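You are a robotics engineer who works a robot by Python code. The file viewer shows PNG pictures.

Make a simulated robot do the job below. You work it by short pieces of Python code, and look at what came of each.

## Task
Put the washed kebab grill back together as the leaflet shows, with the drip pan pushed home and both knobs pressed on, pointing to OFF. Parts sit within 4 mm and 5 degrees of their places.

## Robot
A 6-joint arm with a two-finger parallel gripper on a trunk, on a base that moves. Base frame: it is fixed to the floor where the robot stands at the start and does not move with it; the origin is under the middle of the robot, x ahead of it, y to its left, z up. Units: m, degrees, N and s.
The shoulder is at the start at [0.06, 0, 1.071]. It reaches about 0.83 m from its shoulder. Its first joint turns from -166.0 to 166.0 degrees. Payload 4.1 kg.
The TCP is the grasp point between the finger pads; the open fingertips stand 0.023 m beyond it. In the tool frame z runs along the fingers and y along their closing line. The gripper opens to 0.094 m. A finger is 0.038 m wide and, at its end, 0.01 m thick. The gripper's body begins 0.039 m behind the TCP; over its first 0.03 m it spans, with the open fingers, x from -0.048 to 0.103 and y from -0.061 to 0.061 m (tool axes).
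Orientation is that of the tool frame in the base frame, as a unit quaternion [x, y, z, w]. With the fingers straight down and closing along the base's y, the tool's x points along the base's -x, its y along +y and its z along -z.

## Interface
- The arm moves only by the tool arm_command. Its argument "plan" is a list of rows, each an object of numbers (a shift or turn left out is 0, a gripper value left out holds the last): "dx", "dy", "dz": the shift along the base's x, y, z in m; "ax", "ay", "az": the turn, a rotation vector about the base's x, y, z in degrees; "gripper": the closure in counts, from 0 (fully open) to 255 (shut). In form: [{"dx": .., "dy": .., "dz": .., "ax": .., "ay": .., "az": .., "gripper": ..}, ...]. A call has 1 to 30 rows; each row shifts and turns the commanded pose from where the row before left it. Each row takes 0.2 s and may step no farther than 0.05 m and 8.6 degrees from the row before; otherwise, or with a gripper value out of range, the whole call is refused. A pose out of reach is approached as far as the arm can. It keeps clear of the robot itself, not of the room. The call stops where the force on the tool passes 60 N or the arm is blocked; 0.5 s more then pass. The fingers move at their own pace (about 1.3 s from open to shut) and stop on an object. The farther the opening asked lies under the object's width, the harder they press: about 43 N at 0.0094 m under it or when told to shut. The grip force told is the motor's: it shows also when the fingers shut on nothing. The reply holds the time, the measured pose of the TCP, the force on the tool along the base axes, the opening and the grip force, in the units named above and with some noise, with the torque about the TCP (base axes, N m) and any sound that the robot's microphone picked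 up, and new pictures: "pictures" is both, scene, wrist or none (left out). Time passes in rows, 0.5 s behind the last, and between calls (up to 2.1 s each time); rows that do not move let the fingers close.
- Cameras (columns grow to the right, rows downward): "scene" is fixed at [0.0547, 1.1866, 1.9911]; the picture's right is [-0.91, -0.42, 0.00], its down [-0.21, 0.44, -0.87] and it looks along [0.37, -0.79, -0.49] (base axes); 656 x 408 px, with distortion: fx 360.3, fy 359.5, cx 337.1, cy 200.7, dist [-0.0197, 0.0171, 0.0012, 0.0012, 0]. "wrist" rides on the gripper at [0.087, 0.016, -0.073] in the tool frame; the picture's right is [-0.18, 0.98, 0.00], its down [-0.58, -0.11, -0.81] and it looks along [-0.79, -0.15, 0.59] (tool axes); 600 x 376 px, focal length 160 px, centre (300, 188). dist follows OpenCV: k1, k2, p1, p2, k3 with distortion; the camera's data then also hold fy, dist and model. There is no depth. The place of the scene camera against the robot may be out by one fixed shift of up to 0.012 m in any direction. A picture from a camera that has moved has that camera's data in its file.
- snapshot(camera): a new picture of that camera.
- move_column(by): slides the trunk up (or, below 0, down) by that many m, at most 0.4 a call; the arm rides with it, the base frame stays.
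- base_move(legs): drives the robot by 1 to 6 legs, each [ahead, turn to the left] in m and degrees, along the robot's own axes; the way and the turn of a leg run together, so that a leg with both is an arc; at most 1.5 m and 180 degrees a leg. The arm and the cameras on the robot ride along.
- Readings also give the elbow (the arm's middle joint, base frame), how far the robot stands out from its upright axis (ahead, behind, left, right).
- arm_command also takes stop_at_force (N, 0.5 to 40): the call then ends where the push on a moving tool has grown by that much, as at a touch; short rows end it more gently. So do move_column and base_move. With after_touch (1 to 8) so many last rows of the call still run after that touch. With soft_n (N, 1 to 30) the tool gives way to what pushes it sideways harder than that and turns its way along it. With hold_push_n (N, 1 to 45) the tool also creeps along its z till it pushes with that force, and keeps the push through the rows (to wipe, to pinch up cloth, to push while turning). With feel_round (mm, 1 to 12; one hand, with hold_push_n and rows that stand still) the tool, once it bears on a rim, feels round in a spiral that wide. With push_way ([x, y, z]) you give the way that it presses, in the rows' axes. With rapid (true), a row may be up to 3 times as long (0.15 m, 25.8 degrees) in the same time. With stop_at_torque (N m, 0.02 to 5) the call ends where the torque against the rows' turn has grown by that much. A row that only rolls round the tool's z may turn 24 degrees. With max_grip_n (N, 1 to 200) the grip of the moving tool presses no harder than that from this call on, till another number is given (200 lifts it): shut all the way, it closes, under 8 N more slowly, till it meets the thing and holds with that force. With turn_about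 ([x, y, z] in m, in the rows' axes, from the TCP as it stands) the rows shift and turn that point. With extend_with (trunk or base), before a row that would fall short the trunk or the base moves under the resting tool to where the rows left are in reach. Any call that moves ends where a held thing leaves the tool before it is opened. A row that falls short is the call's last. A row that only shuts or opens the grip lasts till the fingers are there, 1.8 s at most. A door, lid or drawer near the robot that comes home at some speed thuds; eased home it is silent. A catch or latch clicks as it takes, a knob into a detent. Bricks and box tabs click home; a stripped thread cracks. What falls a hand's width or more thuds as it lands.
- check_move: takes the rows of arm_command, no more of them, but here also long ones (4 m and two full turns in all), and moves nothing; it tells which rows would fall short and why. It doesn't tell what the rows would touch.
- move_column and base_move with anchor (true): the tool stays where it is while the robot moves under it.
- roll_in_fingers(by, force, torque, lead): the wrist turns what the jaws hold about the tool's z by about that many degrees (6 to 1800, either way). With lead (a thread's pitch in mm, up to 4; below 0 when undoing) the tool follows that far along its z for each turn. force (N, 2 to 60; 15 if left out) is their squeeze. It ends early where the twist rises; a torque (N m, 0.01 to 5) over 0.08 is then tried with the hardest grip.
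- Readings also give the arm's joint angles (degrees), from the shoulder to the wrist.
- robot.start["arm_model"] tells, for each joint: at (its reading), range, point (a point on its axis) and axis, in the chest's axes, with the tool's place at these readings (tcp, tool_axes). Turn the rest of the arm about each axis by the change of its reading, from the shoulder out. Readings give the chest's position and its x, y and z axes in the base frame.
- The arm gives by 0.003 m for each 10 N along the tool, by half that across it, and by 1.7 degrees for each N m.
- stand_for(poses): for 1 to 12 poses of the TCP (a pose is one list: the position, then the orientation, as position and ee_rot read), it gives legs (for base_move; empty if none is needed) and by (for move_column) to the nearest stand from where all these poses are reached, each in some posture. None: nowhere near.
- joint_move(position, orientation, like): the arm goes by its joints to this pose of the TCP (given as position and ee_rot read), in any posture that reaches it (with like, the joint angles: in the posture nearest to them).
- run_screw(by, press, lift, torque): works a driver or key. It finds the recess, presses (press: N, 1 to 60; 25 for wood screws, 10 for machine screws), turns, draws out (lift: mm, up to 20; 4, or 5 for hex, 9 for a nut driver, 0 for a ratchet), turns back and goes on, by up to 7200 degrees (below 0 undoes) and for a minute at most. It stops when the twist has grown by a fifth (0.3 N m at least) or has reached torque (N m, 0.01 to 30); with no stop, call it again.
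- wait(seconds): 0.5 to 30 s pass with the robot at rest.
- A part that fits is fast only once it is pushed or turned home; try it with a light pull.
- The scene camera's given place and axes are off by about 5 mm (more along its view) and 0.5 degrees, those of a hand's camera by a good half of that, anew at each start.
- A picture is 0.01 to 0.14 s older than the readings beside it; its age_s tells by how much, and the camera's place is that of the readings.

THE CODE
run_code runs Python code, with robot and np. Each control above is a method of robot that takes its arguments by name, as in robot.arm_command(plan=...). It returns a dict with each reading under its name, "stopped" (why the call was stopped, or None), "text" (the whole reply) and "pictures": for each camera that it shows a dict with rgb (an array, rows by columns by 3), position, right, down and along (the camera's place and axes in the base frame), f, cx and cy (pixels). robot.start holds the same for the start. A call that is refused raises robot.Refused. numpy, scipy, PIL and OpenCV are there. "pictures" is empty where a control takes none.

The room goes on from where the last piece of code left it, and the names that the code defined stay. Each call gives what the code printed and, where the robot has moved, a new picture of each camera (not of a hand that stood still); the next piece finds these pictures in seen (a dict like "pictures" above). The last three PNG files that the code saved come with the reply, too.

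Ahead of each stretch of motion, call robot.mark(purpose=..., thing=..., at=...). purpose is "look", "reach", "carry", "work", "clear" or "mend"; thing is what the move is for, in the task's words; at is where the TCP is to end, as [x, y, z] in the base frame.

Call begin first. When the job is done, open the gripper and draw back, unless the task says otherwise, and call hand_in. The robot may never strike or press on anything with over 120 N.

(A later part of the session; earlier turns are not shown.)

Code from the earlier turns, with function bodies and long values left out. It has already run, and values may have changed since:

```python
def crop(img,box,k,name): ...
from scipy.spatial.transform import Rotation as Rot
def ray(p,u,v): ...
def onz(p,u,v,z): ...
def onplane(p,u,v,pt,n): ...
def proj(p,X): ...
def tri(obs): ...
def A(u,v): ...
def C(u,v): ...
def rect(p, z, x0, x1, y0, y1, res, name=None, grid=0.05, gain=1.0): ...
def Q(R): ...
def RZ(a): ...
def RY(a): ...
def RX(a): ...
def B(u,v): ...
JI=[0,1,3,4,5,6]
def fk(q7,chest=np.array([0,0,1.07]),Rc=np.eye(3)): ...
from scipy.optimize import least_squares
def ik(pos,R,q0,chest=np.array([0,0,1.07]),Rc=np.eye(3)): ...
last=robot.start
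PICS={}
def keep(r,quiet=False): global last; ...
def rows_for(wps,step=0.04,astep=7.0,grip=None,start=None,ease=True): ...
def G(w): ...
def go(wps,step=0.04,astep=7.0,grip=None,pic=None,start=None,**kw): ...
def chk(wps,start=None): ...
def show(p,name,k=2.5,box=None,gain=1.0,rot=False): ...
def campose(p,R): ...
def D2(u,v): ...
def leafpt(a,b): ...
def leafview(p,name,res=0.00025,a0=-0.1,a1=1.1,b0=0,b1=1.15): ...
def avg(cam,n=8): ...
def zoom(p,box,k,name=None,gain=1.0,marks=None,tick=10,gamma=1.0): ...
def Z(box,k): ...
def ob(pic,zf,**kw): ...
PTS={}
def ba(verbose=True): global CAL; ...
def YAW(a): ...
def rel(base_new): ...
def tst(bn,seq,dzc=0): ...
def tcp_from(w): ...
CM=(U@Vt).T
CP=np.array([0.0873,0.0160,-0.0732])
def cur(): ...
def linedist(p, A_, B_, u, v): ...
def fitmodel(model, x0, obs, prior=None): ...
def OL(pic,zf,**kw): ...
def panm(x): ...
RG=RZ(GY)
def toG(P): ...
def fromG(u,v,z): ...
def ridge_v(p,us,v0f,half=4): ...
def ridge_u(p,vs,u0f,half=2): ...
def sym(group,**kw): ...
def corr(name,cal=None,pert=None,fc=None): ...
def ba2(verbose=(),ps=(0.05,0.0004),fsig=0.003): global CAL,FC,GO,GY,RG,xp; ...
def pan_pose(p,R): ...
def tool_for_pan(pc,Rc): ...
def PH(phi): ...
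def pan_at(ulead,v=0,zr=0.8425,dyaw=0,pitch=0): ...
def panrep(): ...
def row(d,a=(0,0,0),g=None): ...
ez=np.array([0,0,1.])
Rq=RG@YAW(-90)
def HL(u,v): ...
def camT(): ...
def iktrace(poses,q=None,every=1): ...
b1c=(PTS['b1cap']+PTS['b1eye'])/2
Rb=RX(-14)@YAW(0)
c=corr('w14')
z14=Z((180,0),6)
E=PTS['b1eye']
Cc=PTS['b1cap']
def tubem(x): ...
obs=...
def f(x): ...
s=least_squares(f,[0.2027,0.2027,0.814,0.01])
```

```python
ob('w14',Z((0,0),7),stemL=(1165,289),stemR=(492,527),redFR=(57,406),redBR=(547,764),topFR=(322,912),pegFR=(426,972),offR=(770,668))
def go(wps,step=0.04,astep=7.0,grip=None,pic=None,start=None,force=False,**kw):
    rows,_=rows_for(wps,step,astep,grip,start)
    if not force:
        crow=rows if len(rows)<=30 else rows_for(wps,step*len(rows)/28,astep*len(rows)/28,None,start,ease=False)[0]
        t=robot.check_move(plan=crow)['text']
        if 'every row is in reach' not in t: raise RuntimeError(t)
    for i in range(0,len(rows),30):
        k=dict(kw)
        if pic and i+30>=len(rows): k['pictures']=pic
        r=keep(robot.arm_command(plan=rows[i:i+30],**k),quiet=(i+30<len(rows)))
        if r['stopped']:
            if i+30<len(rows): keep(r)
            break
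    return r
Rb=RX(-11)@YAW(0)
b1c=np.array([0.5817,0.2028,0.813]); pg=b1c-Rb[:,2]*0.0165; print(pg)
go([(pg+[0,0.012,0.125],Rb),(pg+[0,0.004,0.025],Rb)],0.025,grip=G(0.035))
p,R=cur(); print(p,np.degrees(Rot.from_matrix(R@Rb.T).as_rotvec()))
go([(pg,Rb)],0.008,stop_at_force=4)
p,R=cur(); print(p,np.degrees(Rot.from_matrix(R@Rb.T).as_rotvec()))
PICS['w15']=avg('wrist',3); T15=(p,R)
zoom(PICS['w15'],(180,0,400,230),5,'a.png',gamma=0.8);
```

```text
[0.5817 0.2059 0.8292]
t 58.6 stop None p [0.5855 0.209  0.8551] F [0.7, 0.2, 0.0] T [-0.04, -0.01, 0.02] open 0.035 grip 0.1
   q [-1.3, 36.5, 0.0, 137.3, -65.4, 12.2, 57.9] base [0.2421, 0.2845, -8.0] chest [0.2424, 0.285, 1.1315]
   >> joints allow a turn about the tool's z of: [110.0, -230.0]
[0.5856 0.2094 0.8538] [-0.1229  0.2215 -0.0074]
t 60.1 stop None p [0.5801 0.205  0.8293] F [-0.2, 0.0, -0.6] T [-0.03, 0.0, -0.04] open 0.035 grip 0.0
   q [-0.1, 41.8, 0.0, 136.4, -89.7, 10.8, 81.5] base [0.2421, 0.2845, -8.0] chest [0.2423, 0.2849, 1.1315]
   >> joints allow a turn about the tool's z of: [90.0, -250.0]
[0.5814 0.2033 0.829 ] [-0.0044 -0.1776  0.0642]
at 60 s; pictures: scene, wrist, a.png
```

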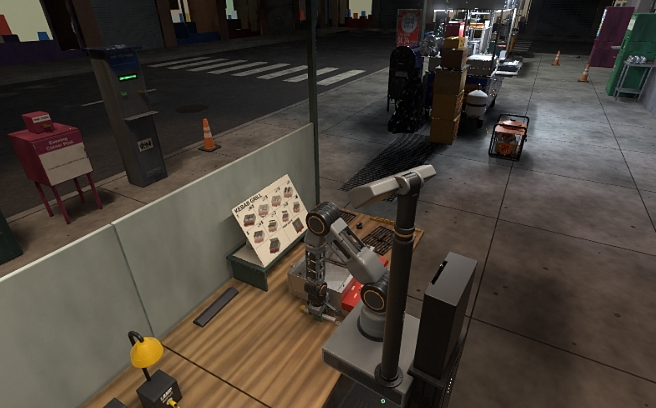

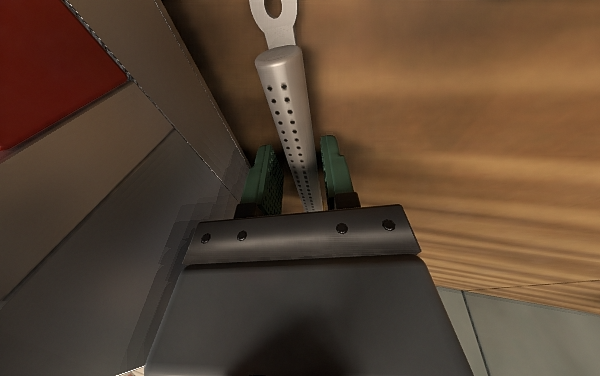

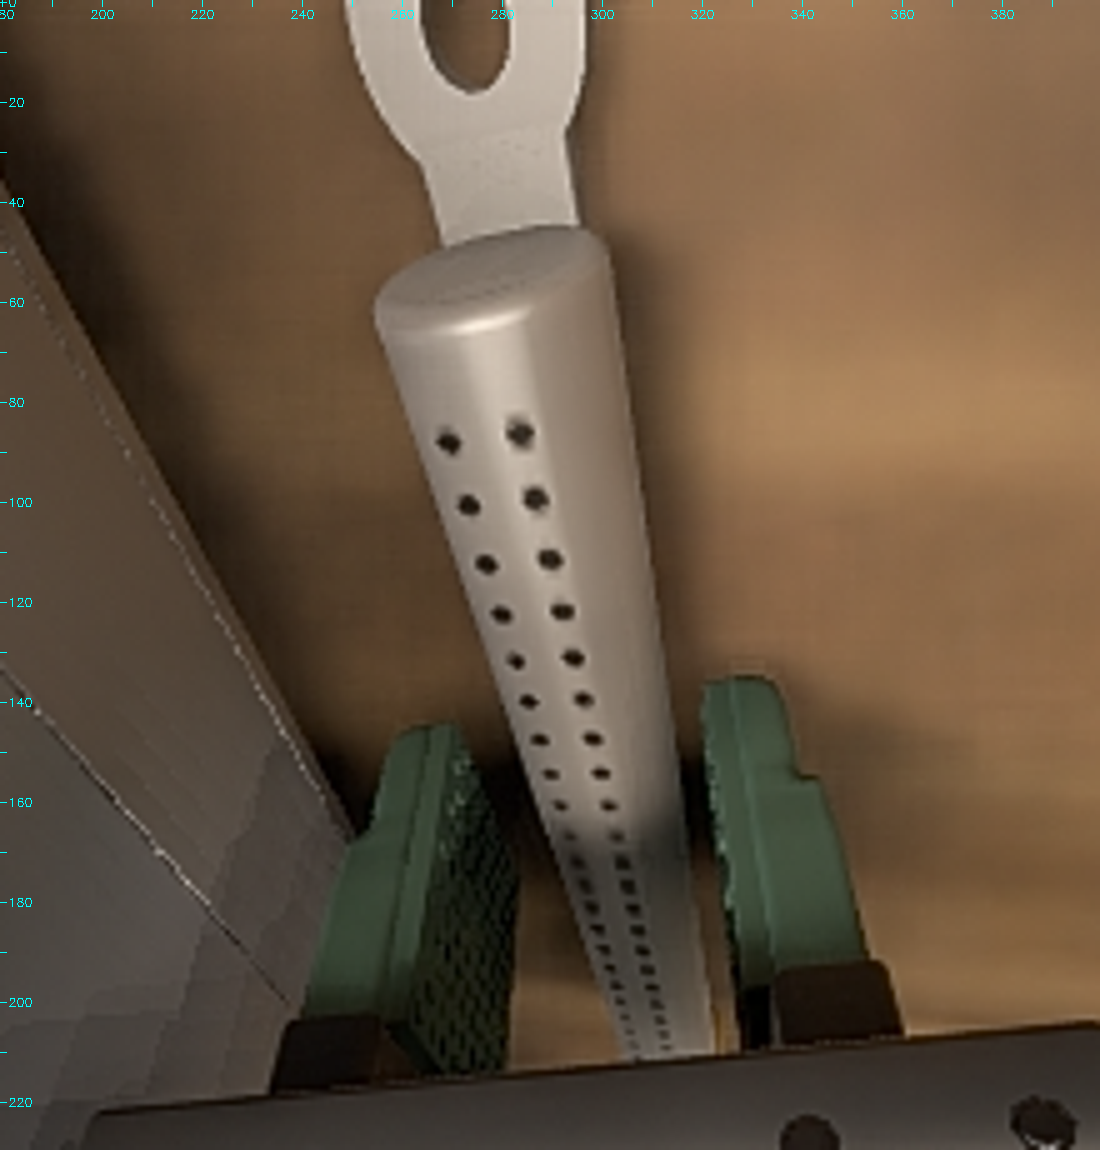

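```python
keep(robot.arm_command(plan=[row([0,0.002,0.0003],g=255),row([0,0,0],g=255)]))
T16=cur(); PICS['w16']=avg('wrist',3); print(T16[0],np.degrees(Rot.from_matrix(T16[1]@Rb.T).as_rotvec()))
zoom(PICS['w16'],(220,0,360,220),5,'a.png',gamma=0.8);
```

```text
t 61.0 stop None p [0.5789 0.2068 0.83  ] F [1.0, 1.2, -0.7] T [-0.01, -0.05, -0.02] open 0.0213 grip 43.5
   q [-0.6, 41.6, 0.0, 136.7, -89.6, 10.8, 81.8] base [0.2421, 0.2845, -8.0] chest [0.2423, 0.285, 1.1315]
   >> joints allow a turn about the tool's z of: [90.0, -250.0]
[0.5788 0.2063 0.8299] [ 0.0233 -0.2117  0.1534]
at 61 s; pictures: scene, wrist, a.png
```

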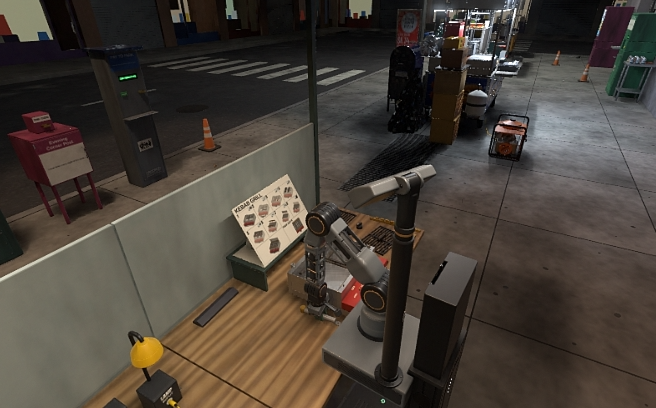

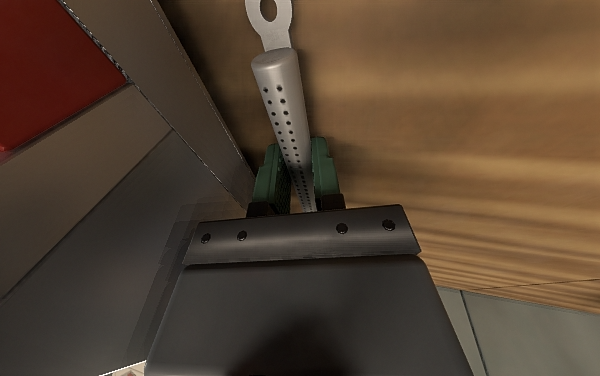

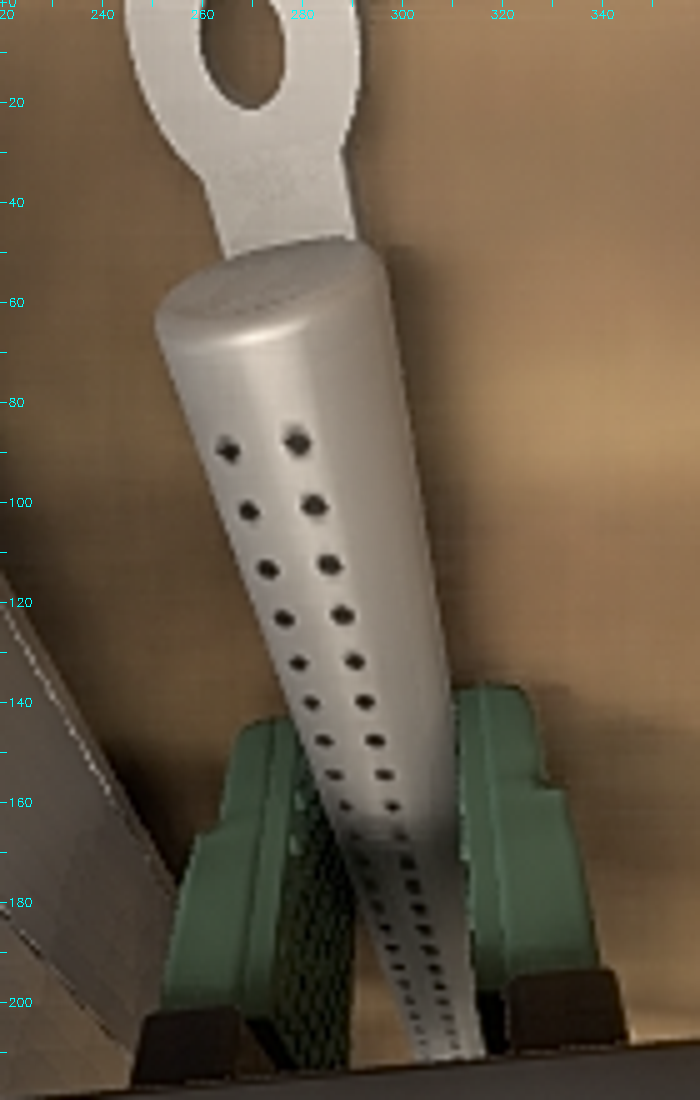

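```python
def rmean(Rs,w=None): return Rot.from_matrix(np.array(Rs)).mean(weights=w).as_matrix()
TGT=None
def cam_tcp(): return tcp_from(robot.snapshot(camera='wrist')['pictures']['wrist'])
def meas():
    p1,R1=cam_tcp(); p2=np.array(last['position']); R2=Rot.from_quat(last['ee_rot']).as_matrix()
    return (p1+p2)/2, rmean([R1,R2])
def cur():
    p,R=meas()
    if TGT is not None and TGT[2] is last and np.linalg.norm(TGT[0]-p)<0.004: return 0.5*p+0.5*TGT[0], rmean([R,TGT[1]])
    return p,R
_go=go
def go(wps,*a,**kw):
    global TGT
    r=_go(wps,*a,**kw)
    Rl=[w[1] for w in wps if w[1] is not None]
    TGT=(np.array(wps[-1][0],float),Rl[-1],r) if (not r['stopped'] and Rl and 'out of reach' not in r['text']) else None
    return r
def shot(name,n=3):
    w=avg('wrist',n); p1,R1=tcp_from(w); p,R=cur()
    w['raw']=(w['position'].copy(),w['right'].copy(),w['down'].copy(),w['along'].copy())
    w['position']=p+R@CP; M=R@CM; w['right'],w['down'],w['along']=M.T; w['tcp']=(p,R)
    PICS[name]=w; return p,R
def circfit(P):
    P=np.array(P)[:,:2]; A_=np.c_[2*P,np.ones(len(P))]; s=np.linalg.lstsq(A_,(P**2).sum(1),rcond=None)[0]
    return s[:2],np.sqrt(s[2]+s[0]**2+s[1]**2)
p16,R16=shot('w16'); z16=Z((220,0),5); c=corr('w16')
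ring=[(127,15),(135,65),(165,130),(359,60),(356,100),(355,15)]; hole=[(200,40),(213,85),(250,109),(280,85),(287,45),(275,5),(204,5)]
cr=circfit([onz(c,*z16(*q),0.8037) for q in ring]); chh=circfit([onz(c,*z16(*q),0.8037) for q in hole]); print(cr,chh)
eyeW=np.r_[(cr[0]+chh[0])/2,0.8037]
eyeH=R16.T@(eyeW-p16); upH=R16.T@ez; print(eyeH,upH)
# burner axis (eyelet -> cup) follows the pads
axH=np.array([-1.,0,0]); axH-=upH*(axH@upH); axH/=np.linalg.norm(axH)
def tool_for(ptH,axH,upH,ptW,axW,upW=ez):
    FH=np.c_[axH,np.cross(upH,axH),upH]; FW=np.c_[axW,np.cross(upW,axW),upW]; R=FW@FH.T
    return ptW-R@ptH,R
ex=RG[:,0]; ey=RG[:,1]
z2=Z((180,0),5)
print('cross bar z', [toG(onplane(corr('w2'),*z2(u,v),fromG(0.0858,0,0),ex)).round(4) for u,v in [(920,292),(427,332)]])
pp,Rpl=tool_for(eyeH,axH,upH,fromG(0.0858,0.08,0.8695+0.012),-ex); print(pp,toG(pp))
robot.mark(purpose="carry",thing="burner",at=fromG(0,0.077,0.885).tolist())
go([(p16+[0,0.006,0.08],R16),(p16+[0.01,0.008,0.172],RZ(-12)@R16),([0.625,0.14,1.005],RZ(-95)@R16),(pp+[0,0,0.09],RZ(4)@Rpl),(pp,Rpl)],0.035,8.3)
p,R=shot('w17')
zoom(PICS['w17'],(200,0,380,120),8,'a.png',gamma=0.8,marks=proj(corr('w17'),[PTS['bpegL'],p+R@eyeH]));
```

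```text
(array([0.4964, 0.203 ]), np.float64(0.009720618866127547)) (array([0.4964, 0.203 ]), np.float64(0.0036853327614960025))
[0.0826 0.0017 0.026 ] [-0.0047 -0.1888 -0.982 ]
cross bar z [array([0.0858, 0.081 , 0.8562]), array([ 0.0858, -0.0805,  0.8564])]
[0.6362 0.0481 0.9078] [0.0033 0.0767 0.9078]
t 67.3 stop None p [0.6375 0.0483 0.9077] F [0.6, 0.0, -1.7] T [0.01, -0.02, 0.0] open 0.021 grip 42.9
   q [29.8, 38.4, 0.0, 111.0, 14.5, 37.6, 133.5] base [0.2421, 0.2845, -8.0] chest [0.2422, 0.2849, 1.1315]
   >> joints allow a turn about the tool's z of: [40.0, -300.0]
at 67 s; pictures: scene, wrist, a.png
```

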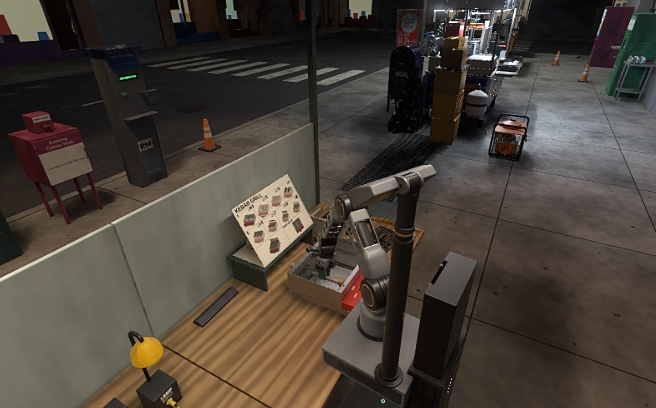

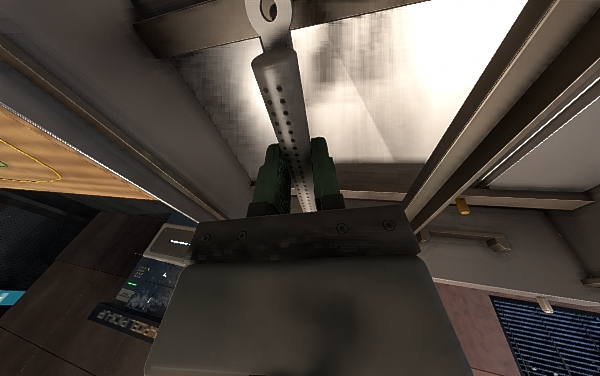

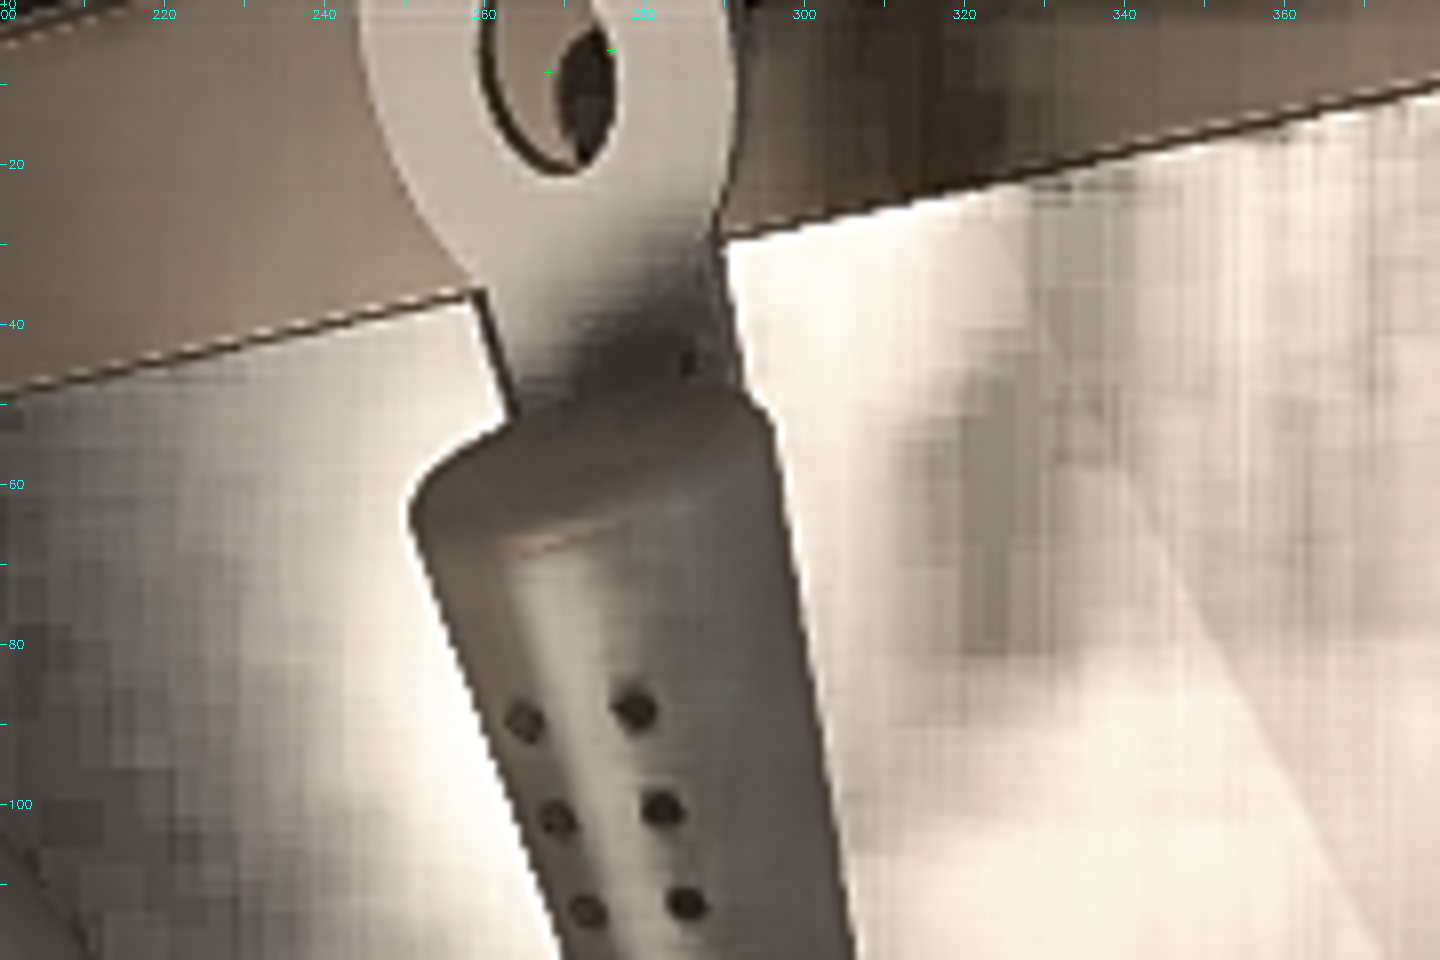

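```python
c=corr('w17'); z17=Z((200,0),8)
edge=[(590,30),(565,62),(557,95),(565,140),(580,163)]
P=[onz(c,*z17(*q),0.8675) for q in edge]
s=least_squares(lambda x:[np.hypot(*(q[:2]-x))-0.003 for q in P],PTS['bpegL'][:2]); print('peg',toG(np.r_[s.x,0]),s.fun,'eye',toG(p+R@eyeH), 'cup',toG(p+R@(eyeH+axH*0.170)))
print('bar front edge',[toG(onz(c,*z17(*q),0.8563)) for q in [(100,378),(1300,110)]])
print('bar front edge w4',[toG(onz(corr('w4'),*Z((220,0),6)(*q),0.8563)) for q in [(545,20),(600,560)]],'rear',[toG(onz(corr('w4'),*Z((220,0),6)(*q),0.8563)) for q in [(456,20),(540,580)]])
print('front bar w4',[toG(onz(corr('w4'),*Z((220,0),6)(*q),0.8563)) for q in [(1283,20),(1140,490),(1365,20),(1202,490)]])
zoom(PICS['w17'],(420,170,540,270),12,'a.png',gamma=0.7,marks=proj(c,[fromG(-0.0845,-0.08,z) for z in (0.8563,0.872)]))
zoom(PICS['w4'],(385,100,430,140),20,'b.png',gamma=0.8,marks=proj(corr('w4'),[fromG(-0.0845,0.08,z) for z in (0.8563,0.872)]));
```

```text
peg [0.0834 0.0816 0.    ] [ 0.0001 -0.0001 -0.      0.0001  0.    ] eye [0.0866 0.0797 0.8815] cup [-0.0834  0.0802  0.8811]
bar front edge [array([0.0748, 0.1307, 0.8563]), array([0.0753, 0.0413, 0.8563])]
bar front edge w4 [array([ 0.0756, -0.1072,  0.8563]), array([0.076 , 0.0008, 0.8563])] rear [array([ 0.0938, -0.111 ,  0.8563]), array([0.0944, 0.0027, 0.8563])]
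front bar w4 [array([-0.0754, -0.0754,  0.8563]), array([-0.0754,  0.0138,  0.8563]), array([-0.0922, -0.0718,  0.8563]), array([-0.0925,  0.0175,  0.8563])]
at 67 s; pictures: a.png, b.png
```

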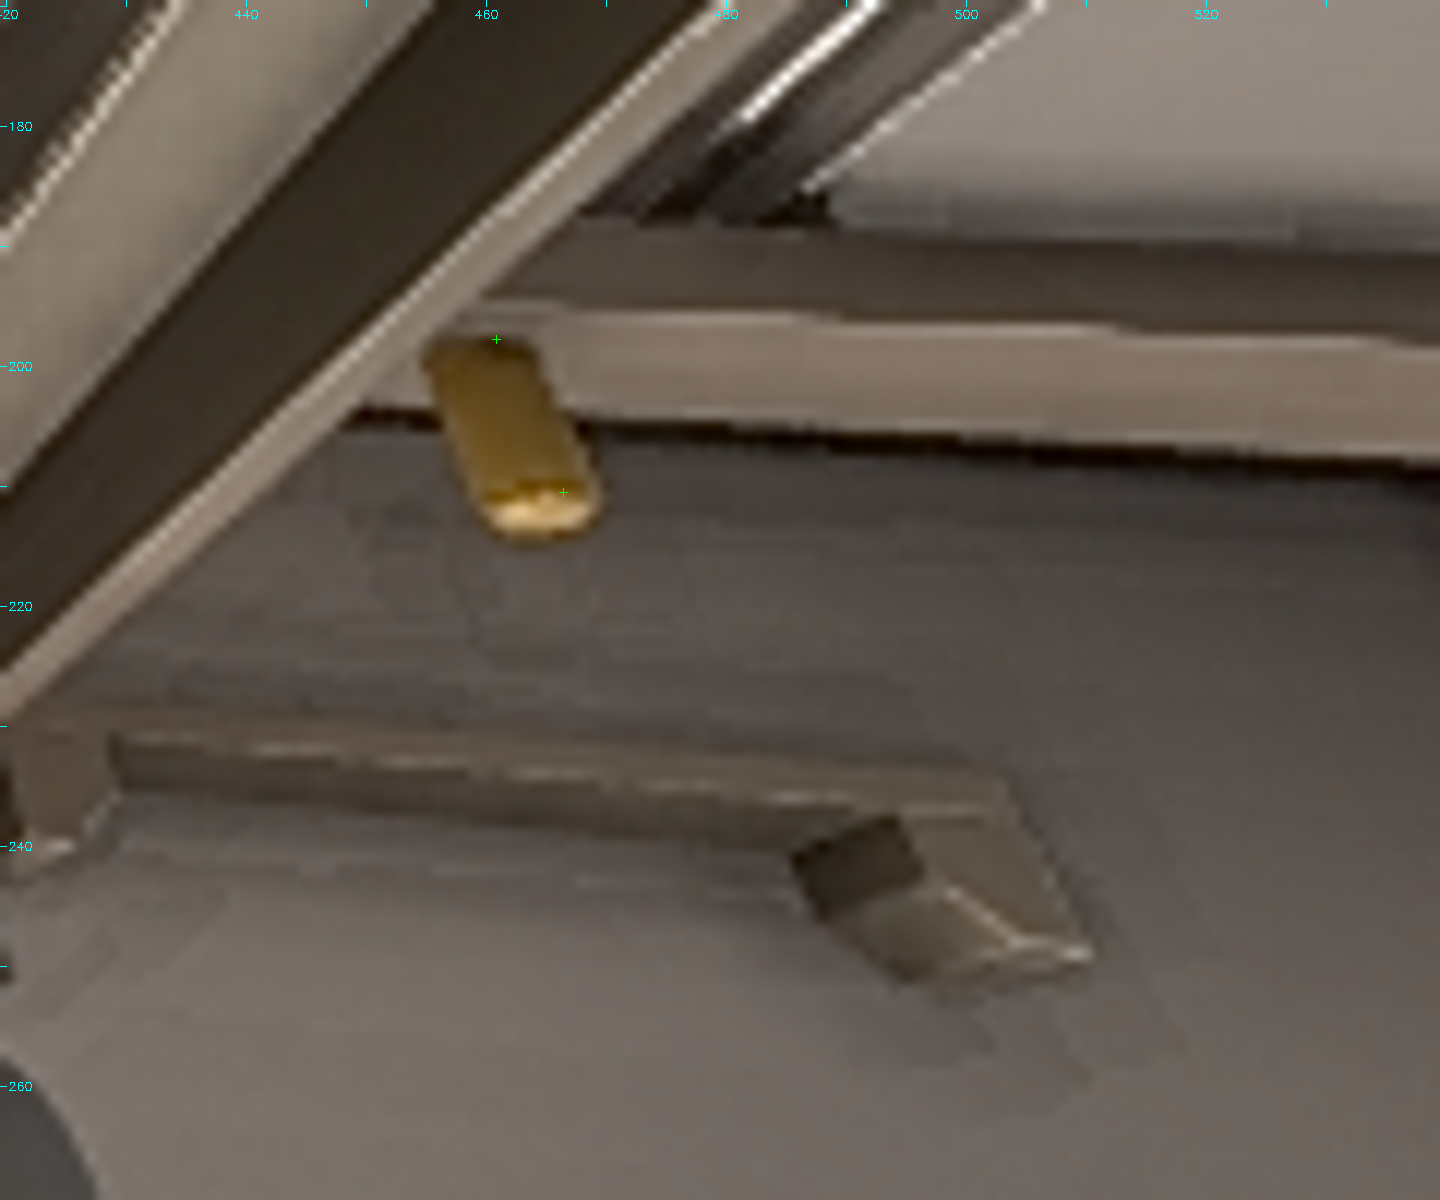

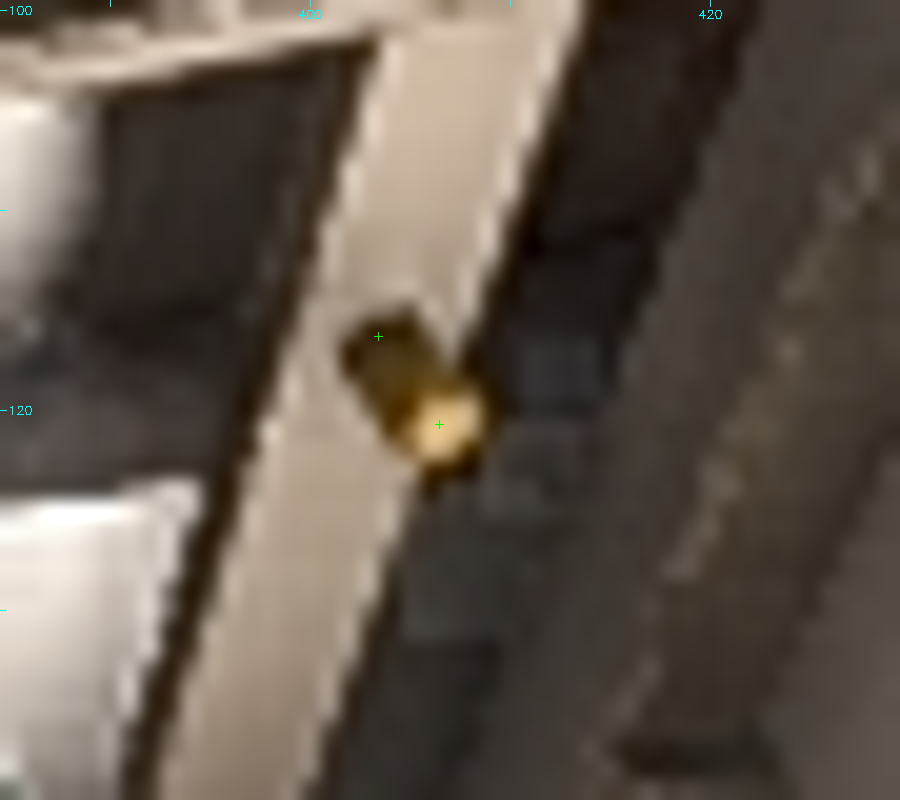

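```python
def nudge(rows,**kw):
    global TGT
    p,R=cur()
    r=keep(robot.arm_command(plan=rows,**kw))
    if not r['stopped']:
        for w in rows:
            p=p+[w.get('dx',0),w.get('dy',0),w.get('dz',0)]; R=Rot.from_rotvec([w.get('ax',0),w.get('ay',0),w.get('az',0)],degrees=True).as_matrix()@R
        TGT=(p,R,r)
    else: TGT=None
    return r
nudge([row(-0.0024*ex+0.0015*ey-0.002*ez),row(-0.003*ez)])
p,R=shot('w18'); print(toG(p+R@eyeH),toG(p+R@(eyeH+axH*0.170)))
zoom(PICS['w18'],(235,0,305,45),16,'a.png',gamma=0.8,marks=proj(corr('w18'),[p+R@eyeH,np.r_[(p+R@eyeH)[:2],0.8675]]));
```

```text
t 68.0 stop None p [0.6361 0.0507 0.9032] F [-0.2, -0.3, -1.8] T [-0.02, -0.04, 0.03] open 0.021 grip 42.7
   q [29.8, 38.7, 0.0, 111.3, 14.7, 37.0, 133.2] base [0.2421, 0.2845, -8.0] chest [0.2424, 0.2848, 1.1315]
   >> joints allow a turn about the tool's z of: [40.0, -300.0]
[0.0851 0.0815 0.8768] [-0.0849  0.0821  0.8762]
at 68 s; pictures: scene, wrist, a.png
```

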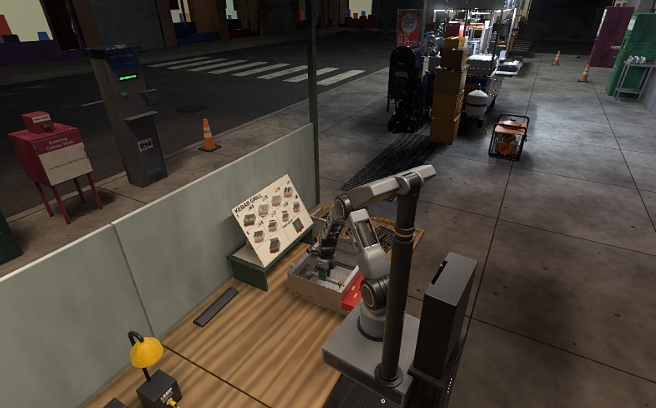

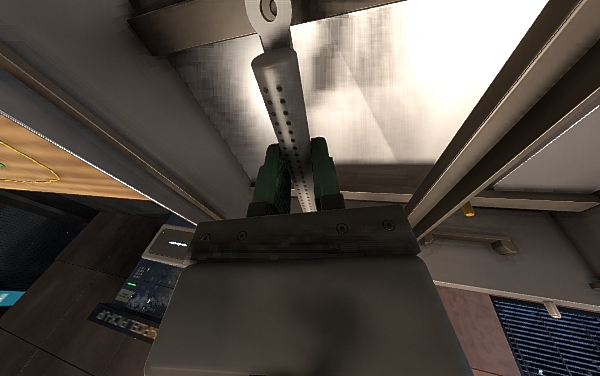

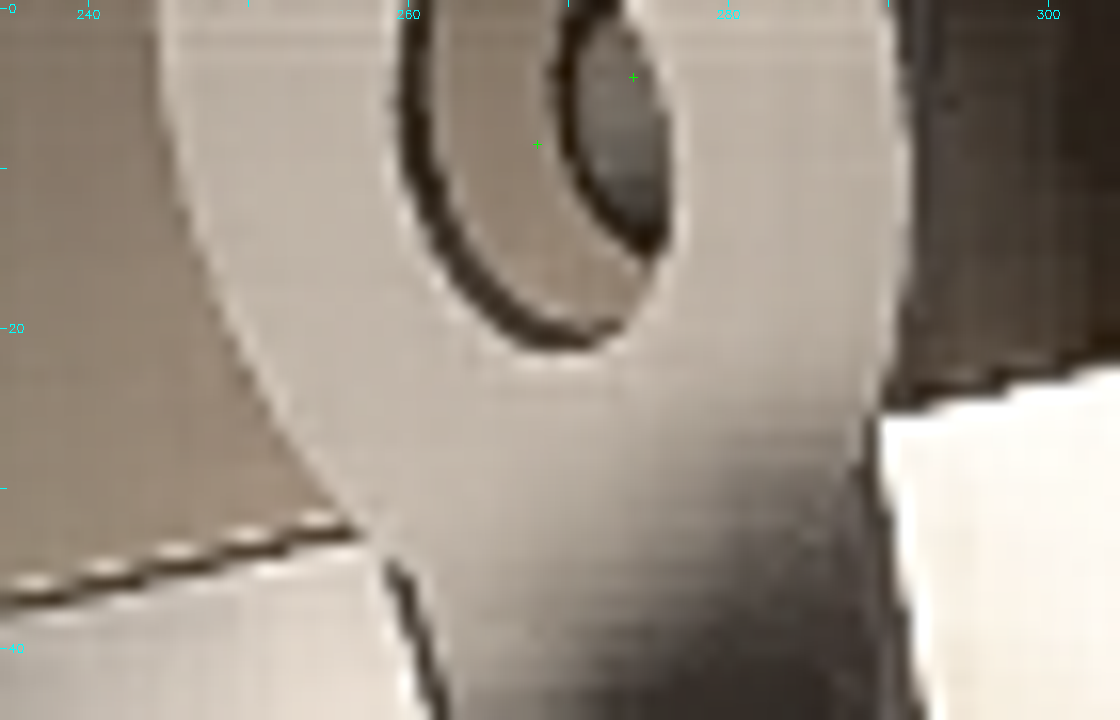

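```python
nudge([row(-0.0006*ey-0.002*ez)]+[row(-0.004*ez)]*5,stop_at_force=6)
p,R=shot('w19'); print(toG(p+R@eyeH),toG(p+R@(eyeH+axH*0.170)))
zoom(PICS['w19'],(200,0,380,120),8,'a.png',gamma=0.8);
```

```text
t 69.8 stop stopped in row 6: the force on the tool changed by as much as was asked; the commanded pose now lies on the row's line, as far along as the tool got p [0.6349 0.0502 0.8889] F [-0.2, -0.5, -1.8] T [-0.02, 0.0, 0.09] open 0.021 grip 43.4
   q [29.9, 40.9, 0.0, 110.9, 15.2, 35.3, 132.3] base [0.242, 0.2845, -8.0] chest [0.2424, 0.2847, 1.1314]
   >> joints allow a turn about the tool's z of: [40.0, -300.0] | stopped in row 6: the force on the tool changed by as much as was asked; the commanded pose now lies on the row's line, as far along as the tool got
[0.0844 0.0811 0.8625] [-0.0856  0.0812  0.8621]
at 70 s; pictures: scene, wrist, a.png
```

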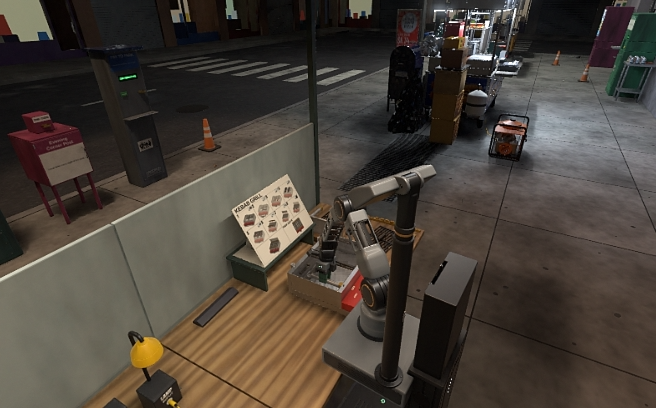

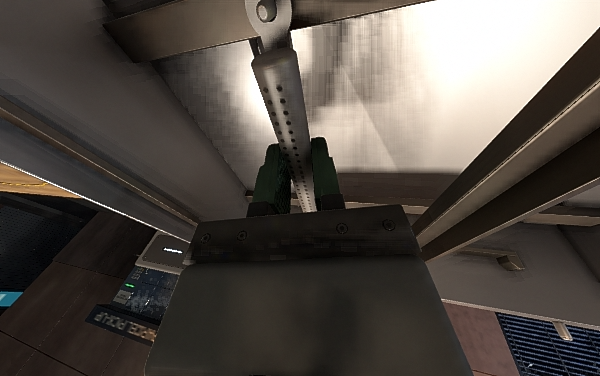

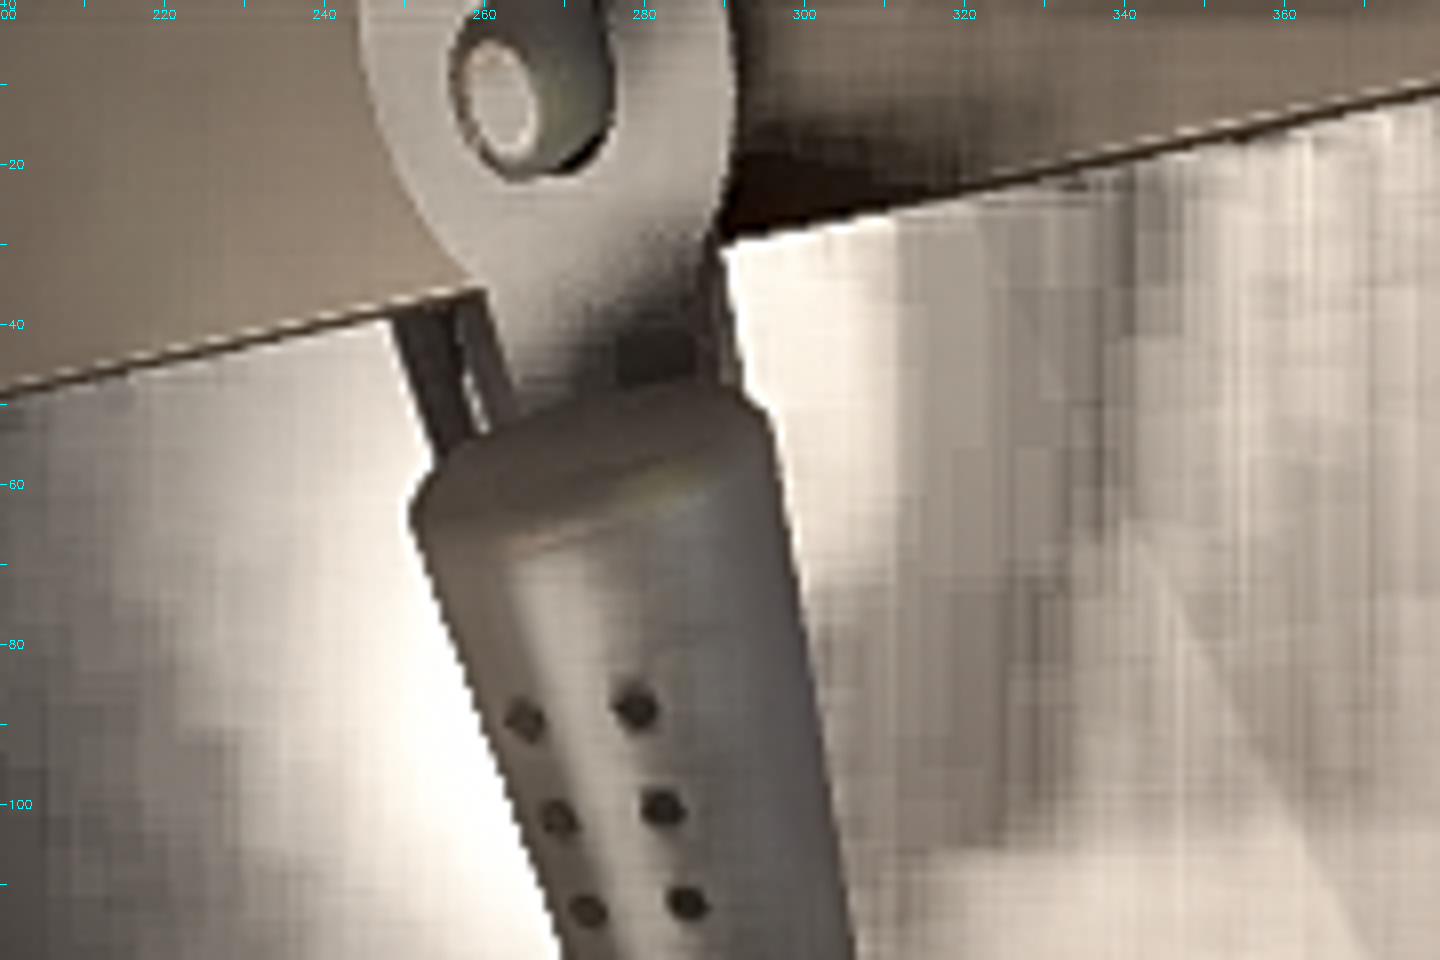

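```python
robot.mark(purpose="work",thing="burner",at=fromG(0,0.077,0.886).tolist())
nudge([row(-0.003*ez),row(-0.003*ez),row(0*ez),row(0*ez)])
p,R=shot('w20'); print(toG(p+R@eyeH),toG(p+R@(eyeH+axH*0.170)))
```

```text
t 70.6 stop None p [0.6349 0.0502 0.8886] F [-0.3, -0.2, 13.2] T [0.15, -0.16, 0.16] open 0.021 grip 43.2
   q [29.9, 41.1, 0.0, 110.7, 15.2, 35.5, 132.3] base [0.2421, 0.2845, -8.0] chest [0.2417, 0.2851, 1.1317]
   >> mean force: [0.06, -1.17, 13.49] | joints allow a turn about the tool's z of: [40.0, -300.0]
[0.0844 0.0813 0.8622] [-0.0856  0.0812  0.8618]
at 71 s; pictures: scene, wrist
```

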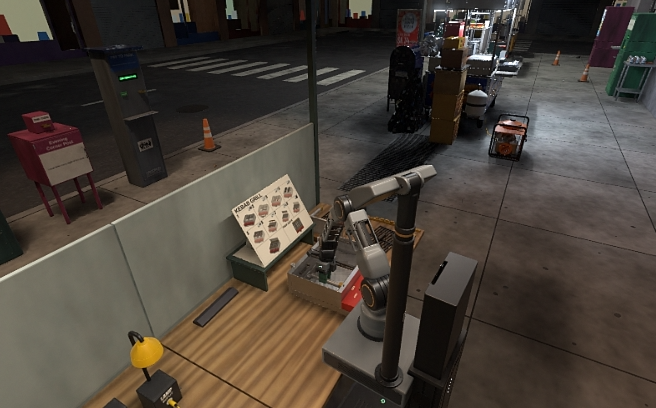

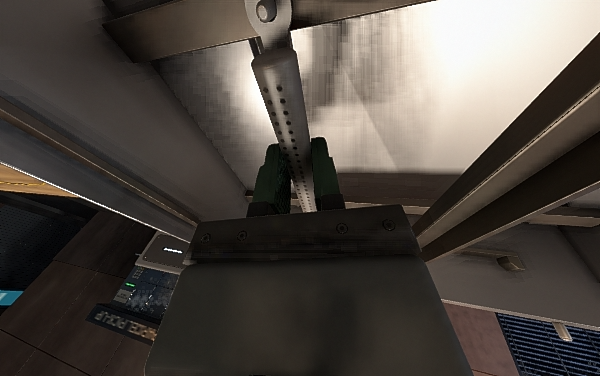

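```python
robot.mark(purpose="clear",thing="burner",at=[0.63,0.03,1.05])
nudge([row(0.005*ez,g=G(0.04)),row(0*ez),row(0*ez)])
p,R=cur()
go([(p+[0,0,0.075],R),([0.63,0.02,1.05],YAW(-150))],0.04,8)
shot('w21')
zoom(PICS['w21'],(100,0,500,220),4,'a.png',gamma=0.8)
zoom(PICS['w2'],(0,40,240,190),7,'b.png',gamma=0.7)
zoom(PICS['w1'],(235,150,325,215),16,'c.png',gamma=0.7);
```

```text
t 71.4 stop None p [0.6358 0.0512 0.8873] F [-0.5, 0.7, -0.1] T [0.04, -0.01, 0.01] open 0.0401 grip 0.0
   q [29.9, 41.1, 0.0, 111.0, 15.3, 35.2, 132.2] base [0.2421, 0.2845, -8.0] chest [0.2423, 0.2848, 1.1313]
   >> mean force: [0.44, -0.61, 0.88] | joints allow a turn about the tool's z of: [40.0, -300.0]
t 73.4 stop None p [0.631  0.0201 1.052 ] F [-1.2, -0.5, 0.1] T [0.0, -0.02, 0.02] open 0.0401 grip 0.0
   q [29.8, 19.1, 0.0, 110.2, -0.1, 50.7, 112.5] base [0.2421, 0.2845, -8.0] chest [0.2421, 0.285, 1.1315]
   >> joints allow a turn about the tool's z of: [60.0, -280.0]
at 73 s; pictures: scene, wrist, a.png, b.png, c.png
```

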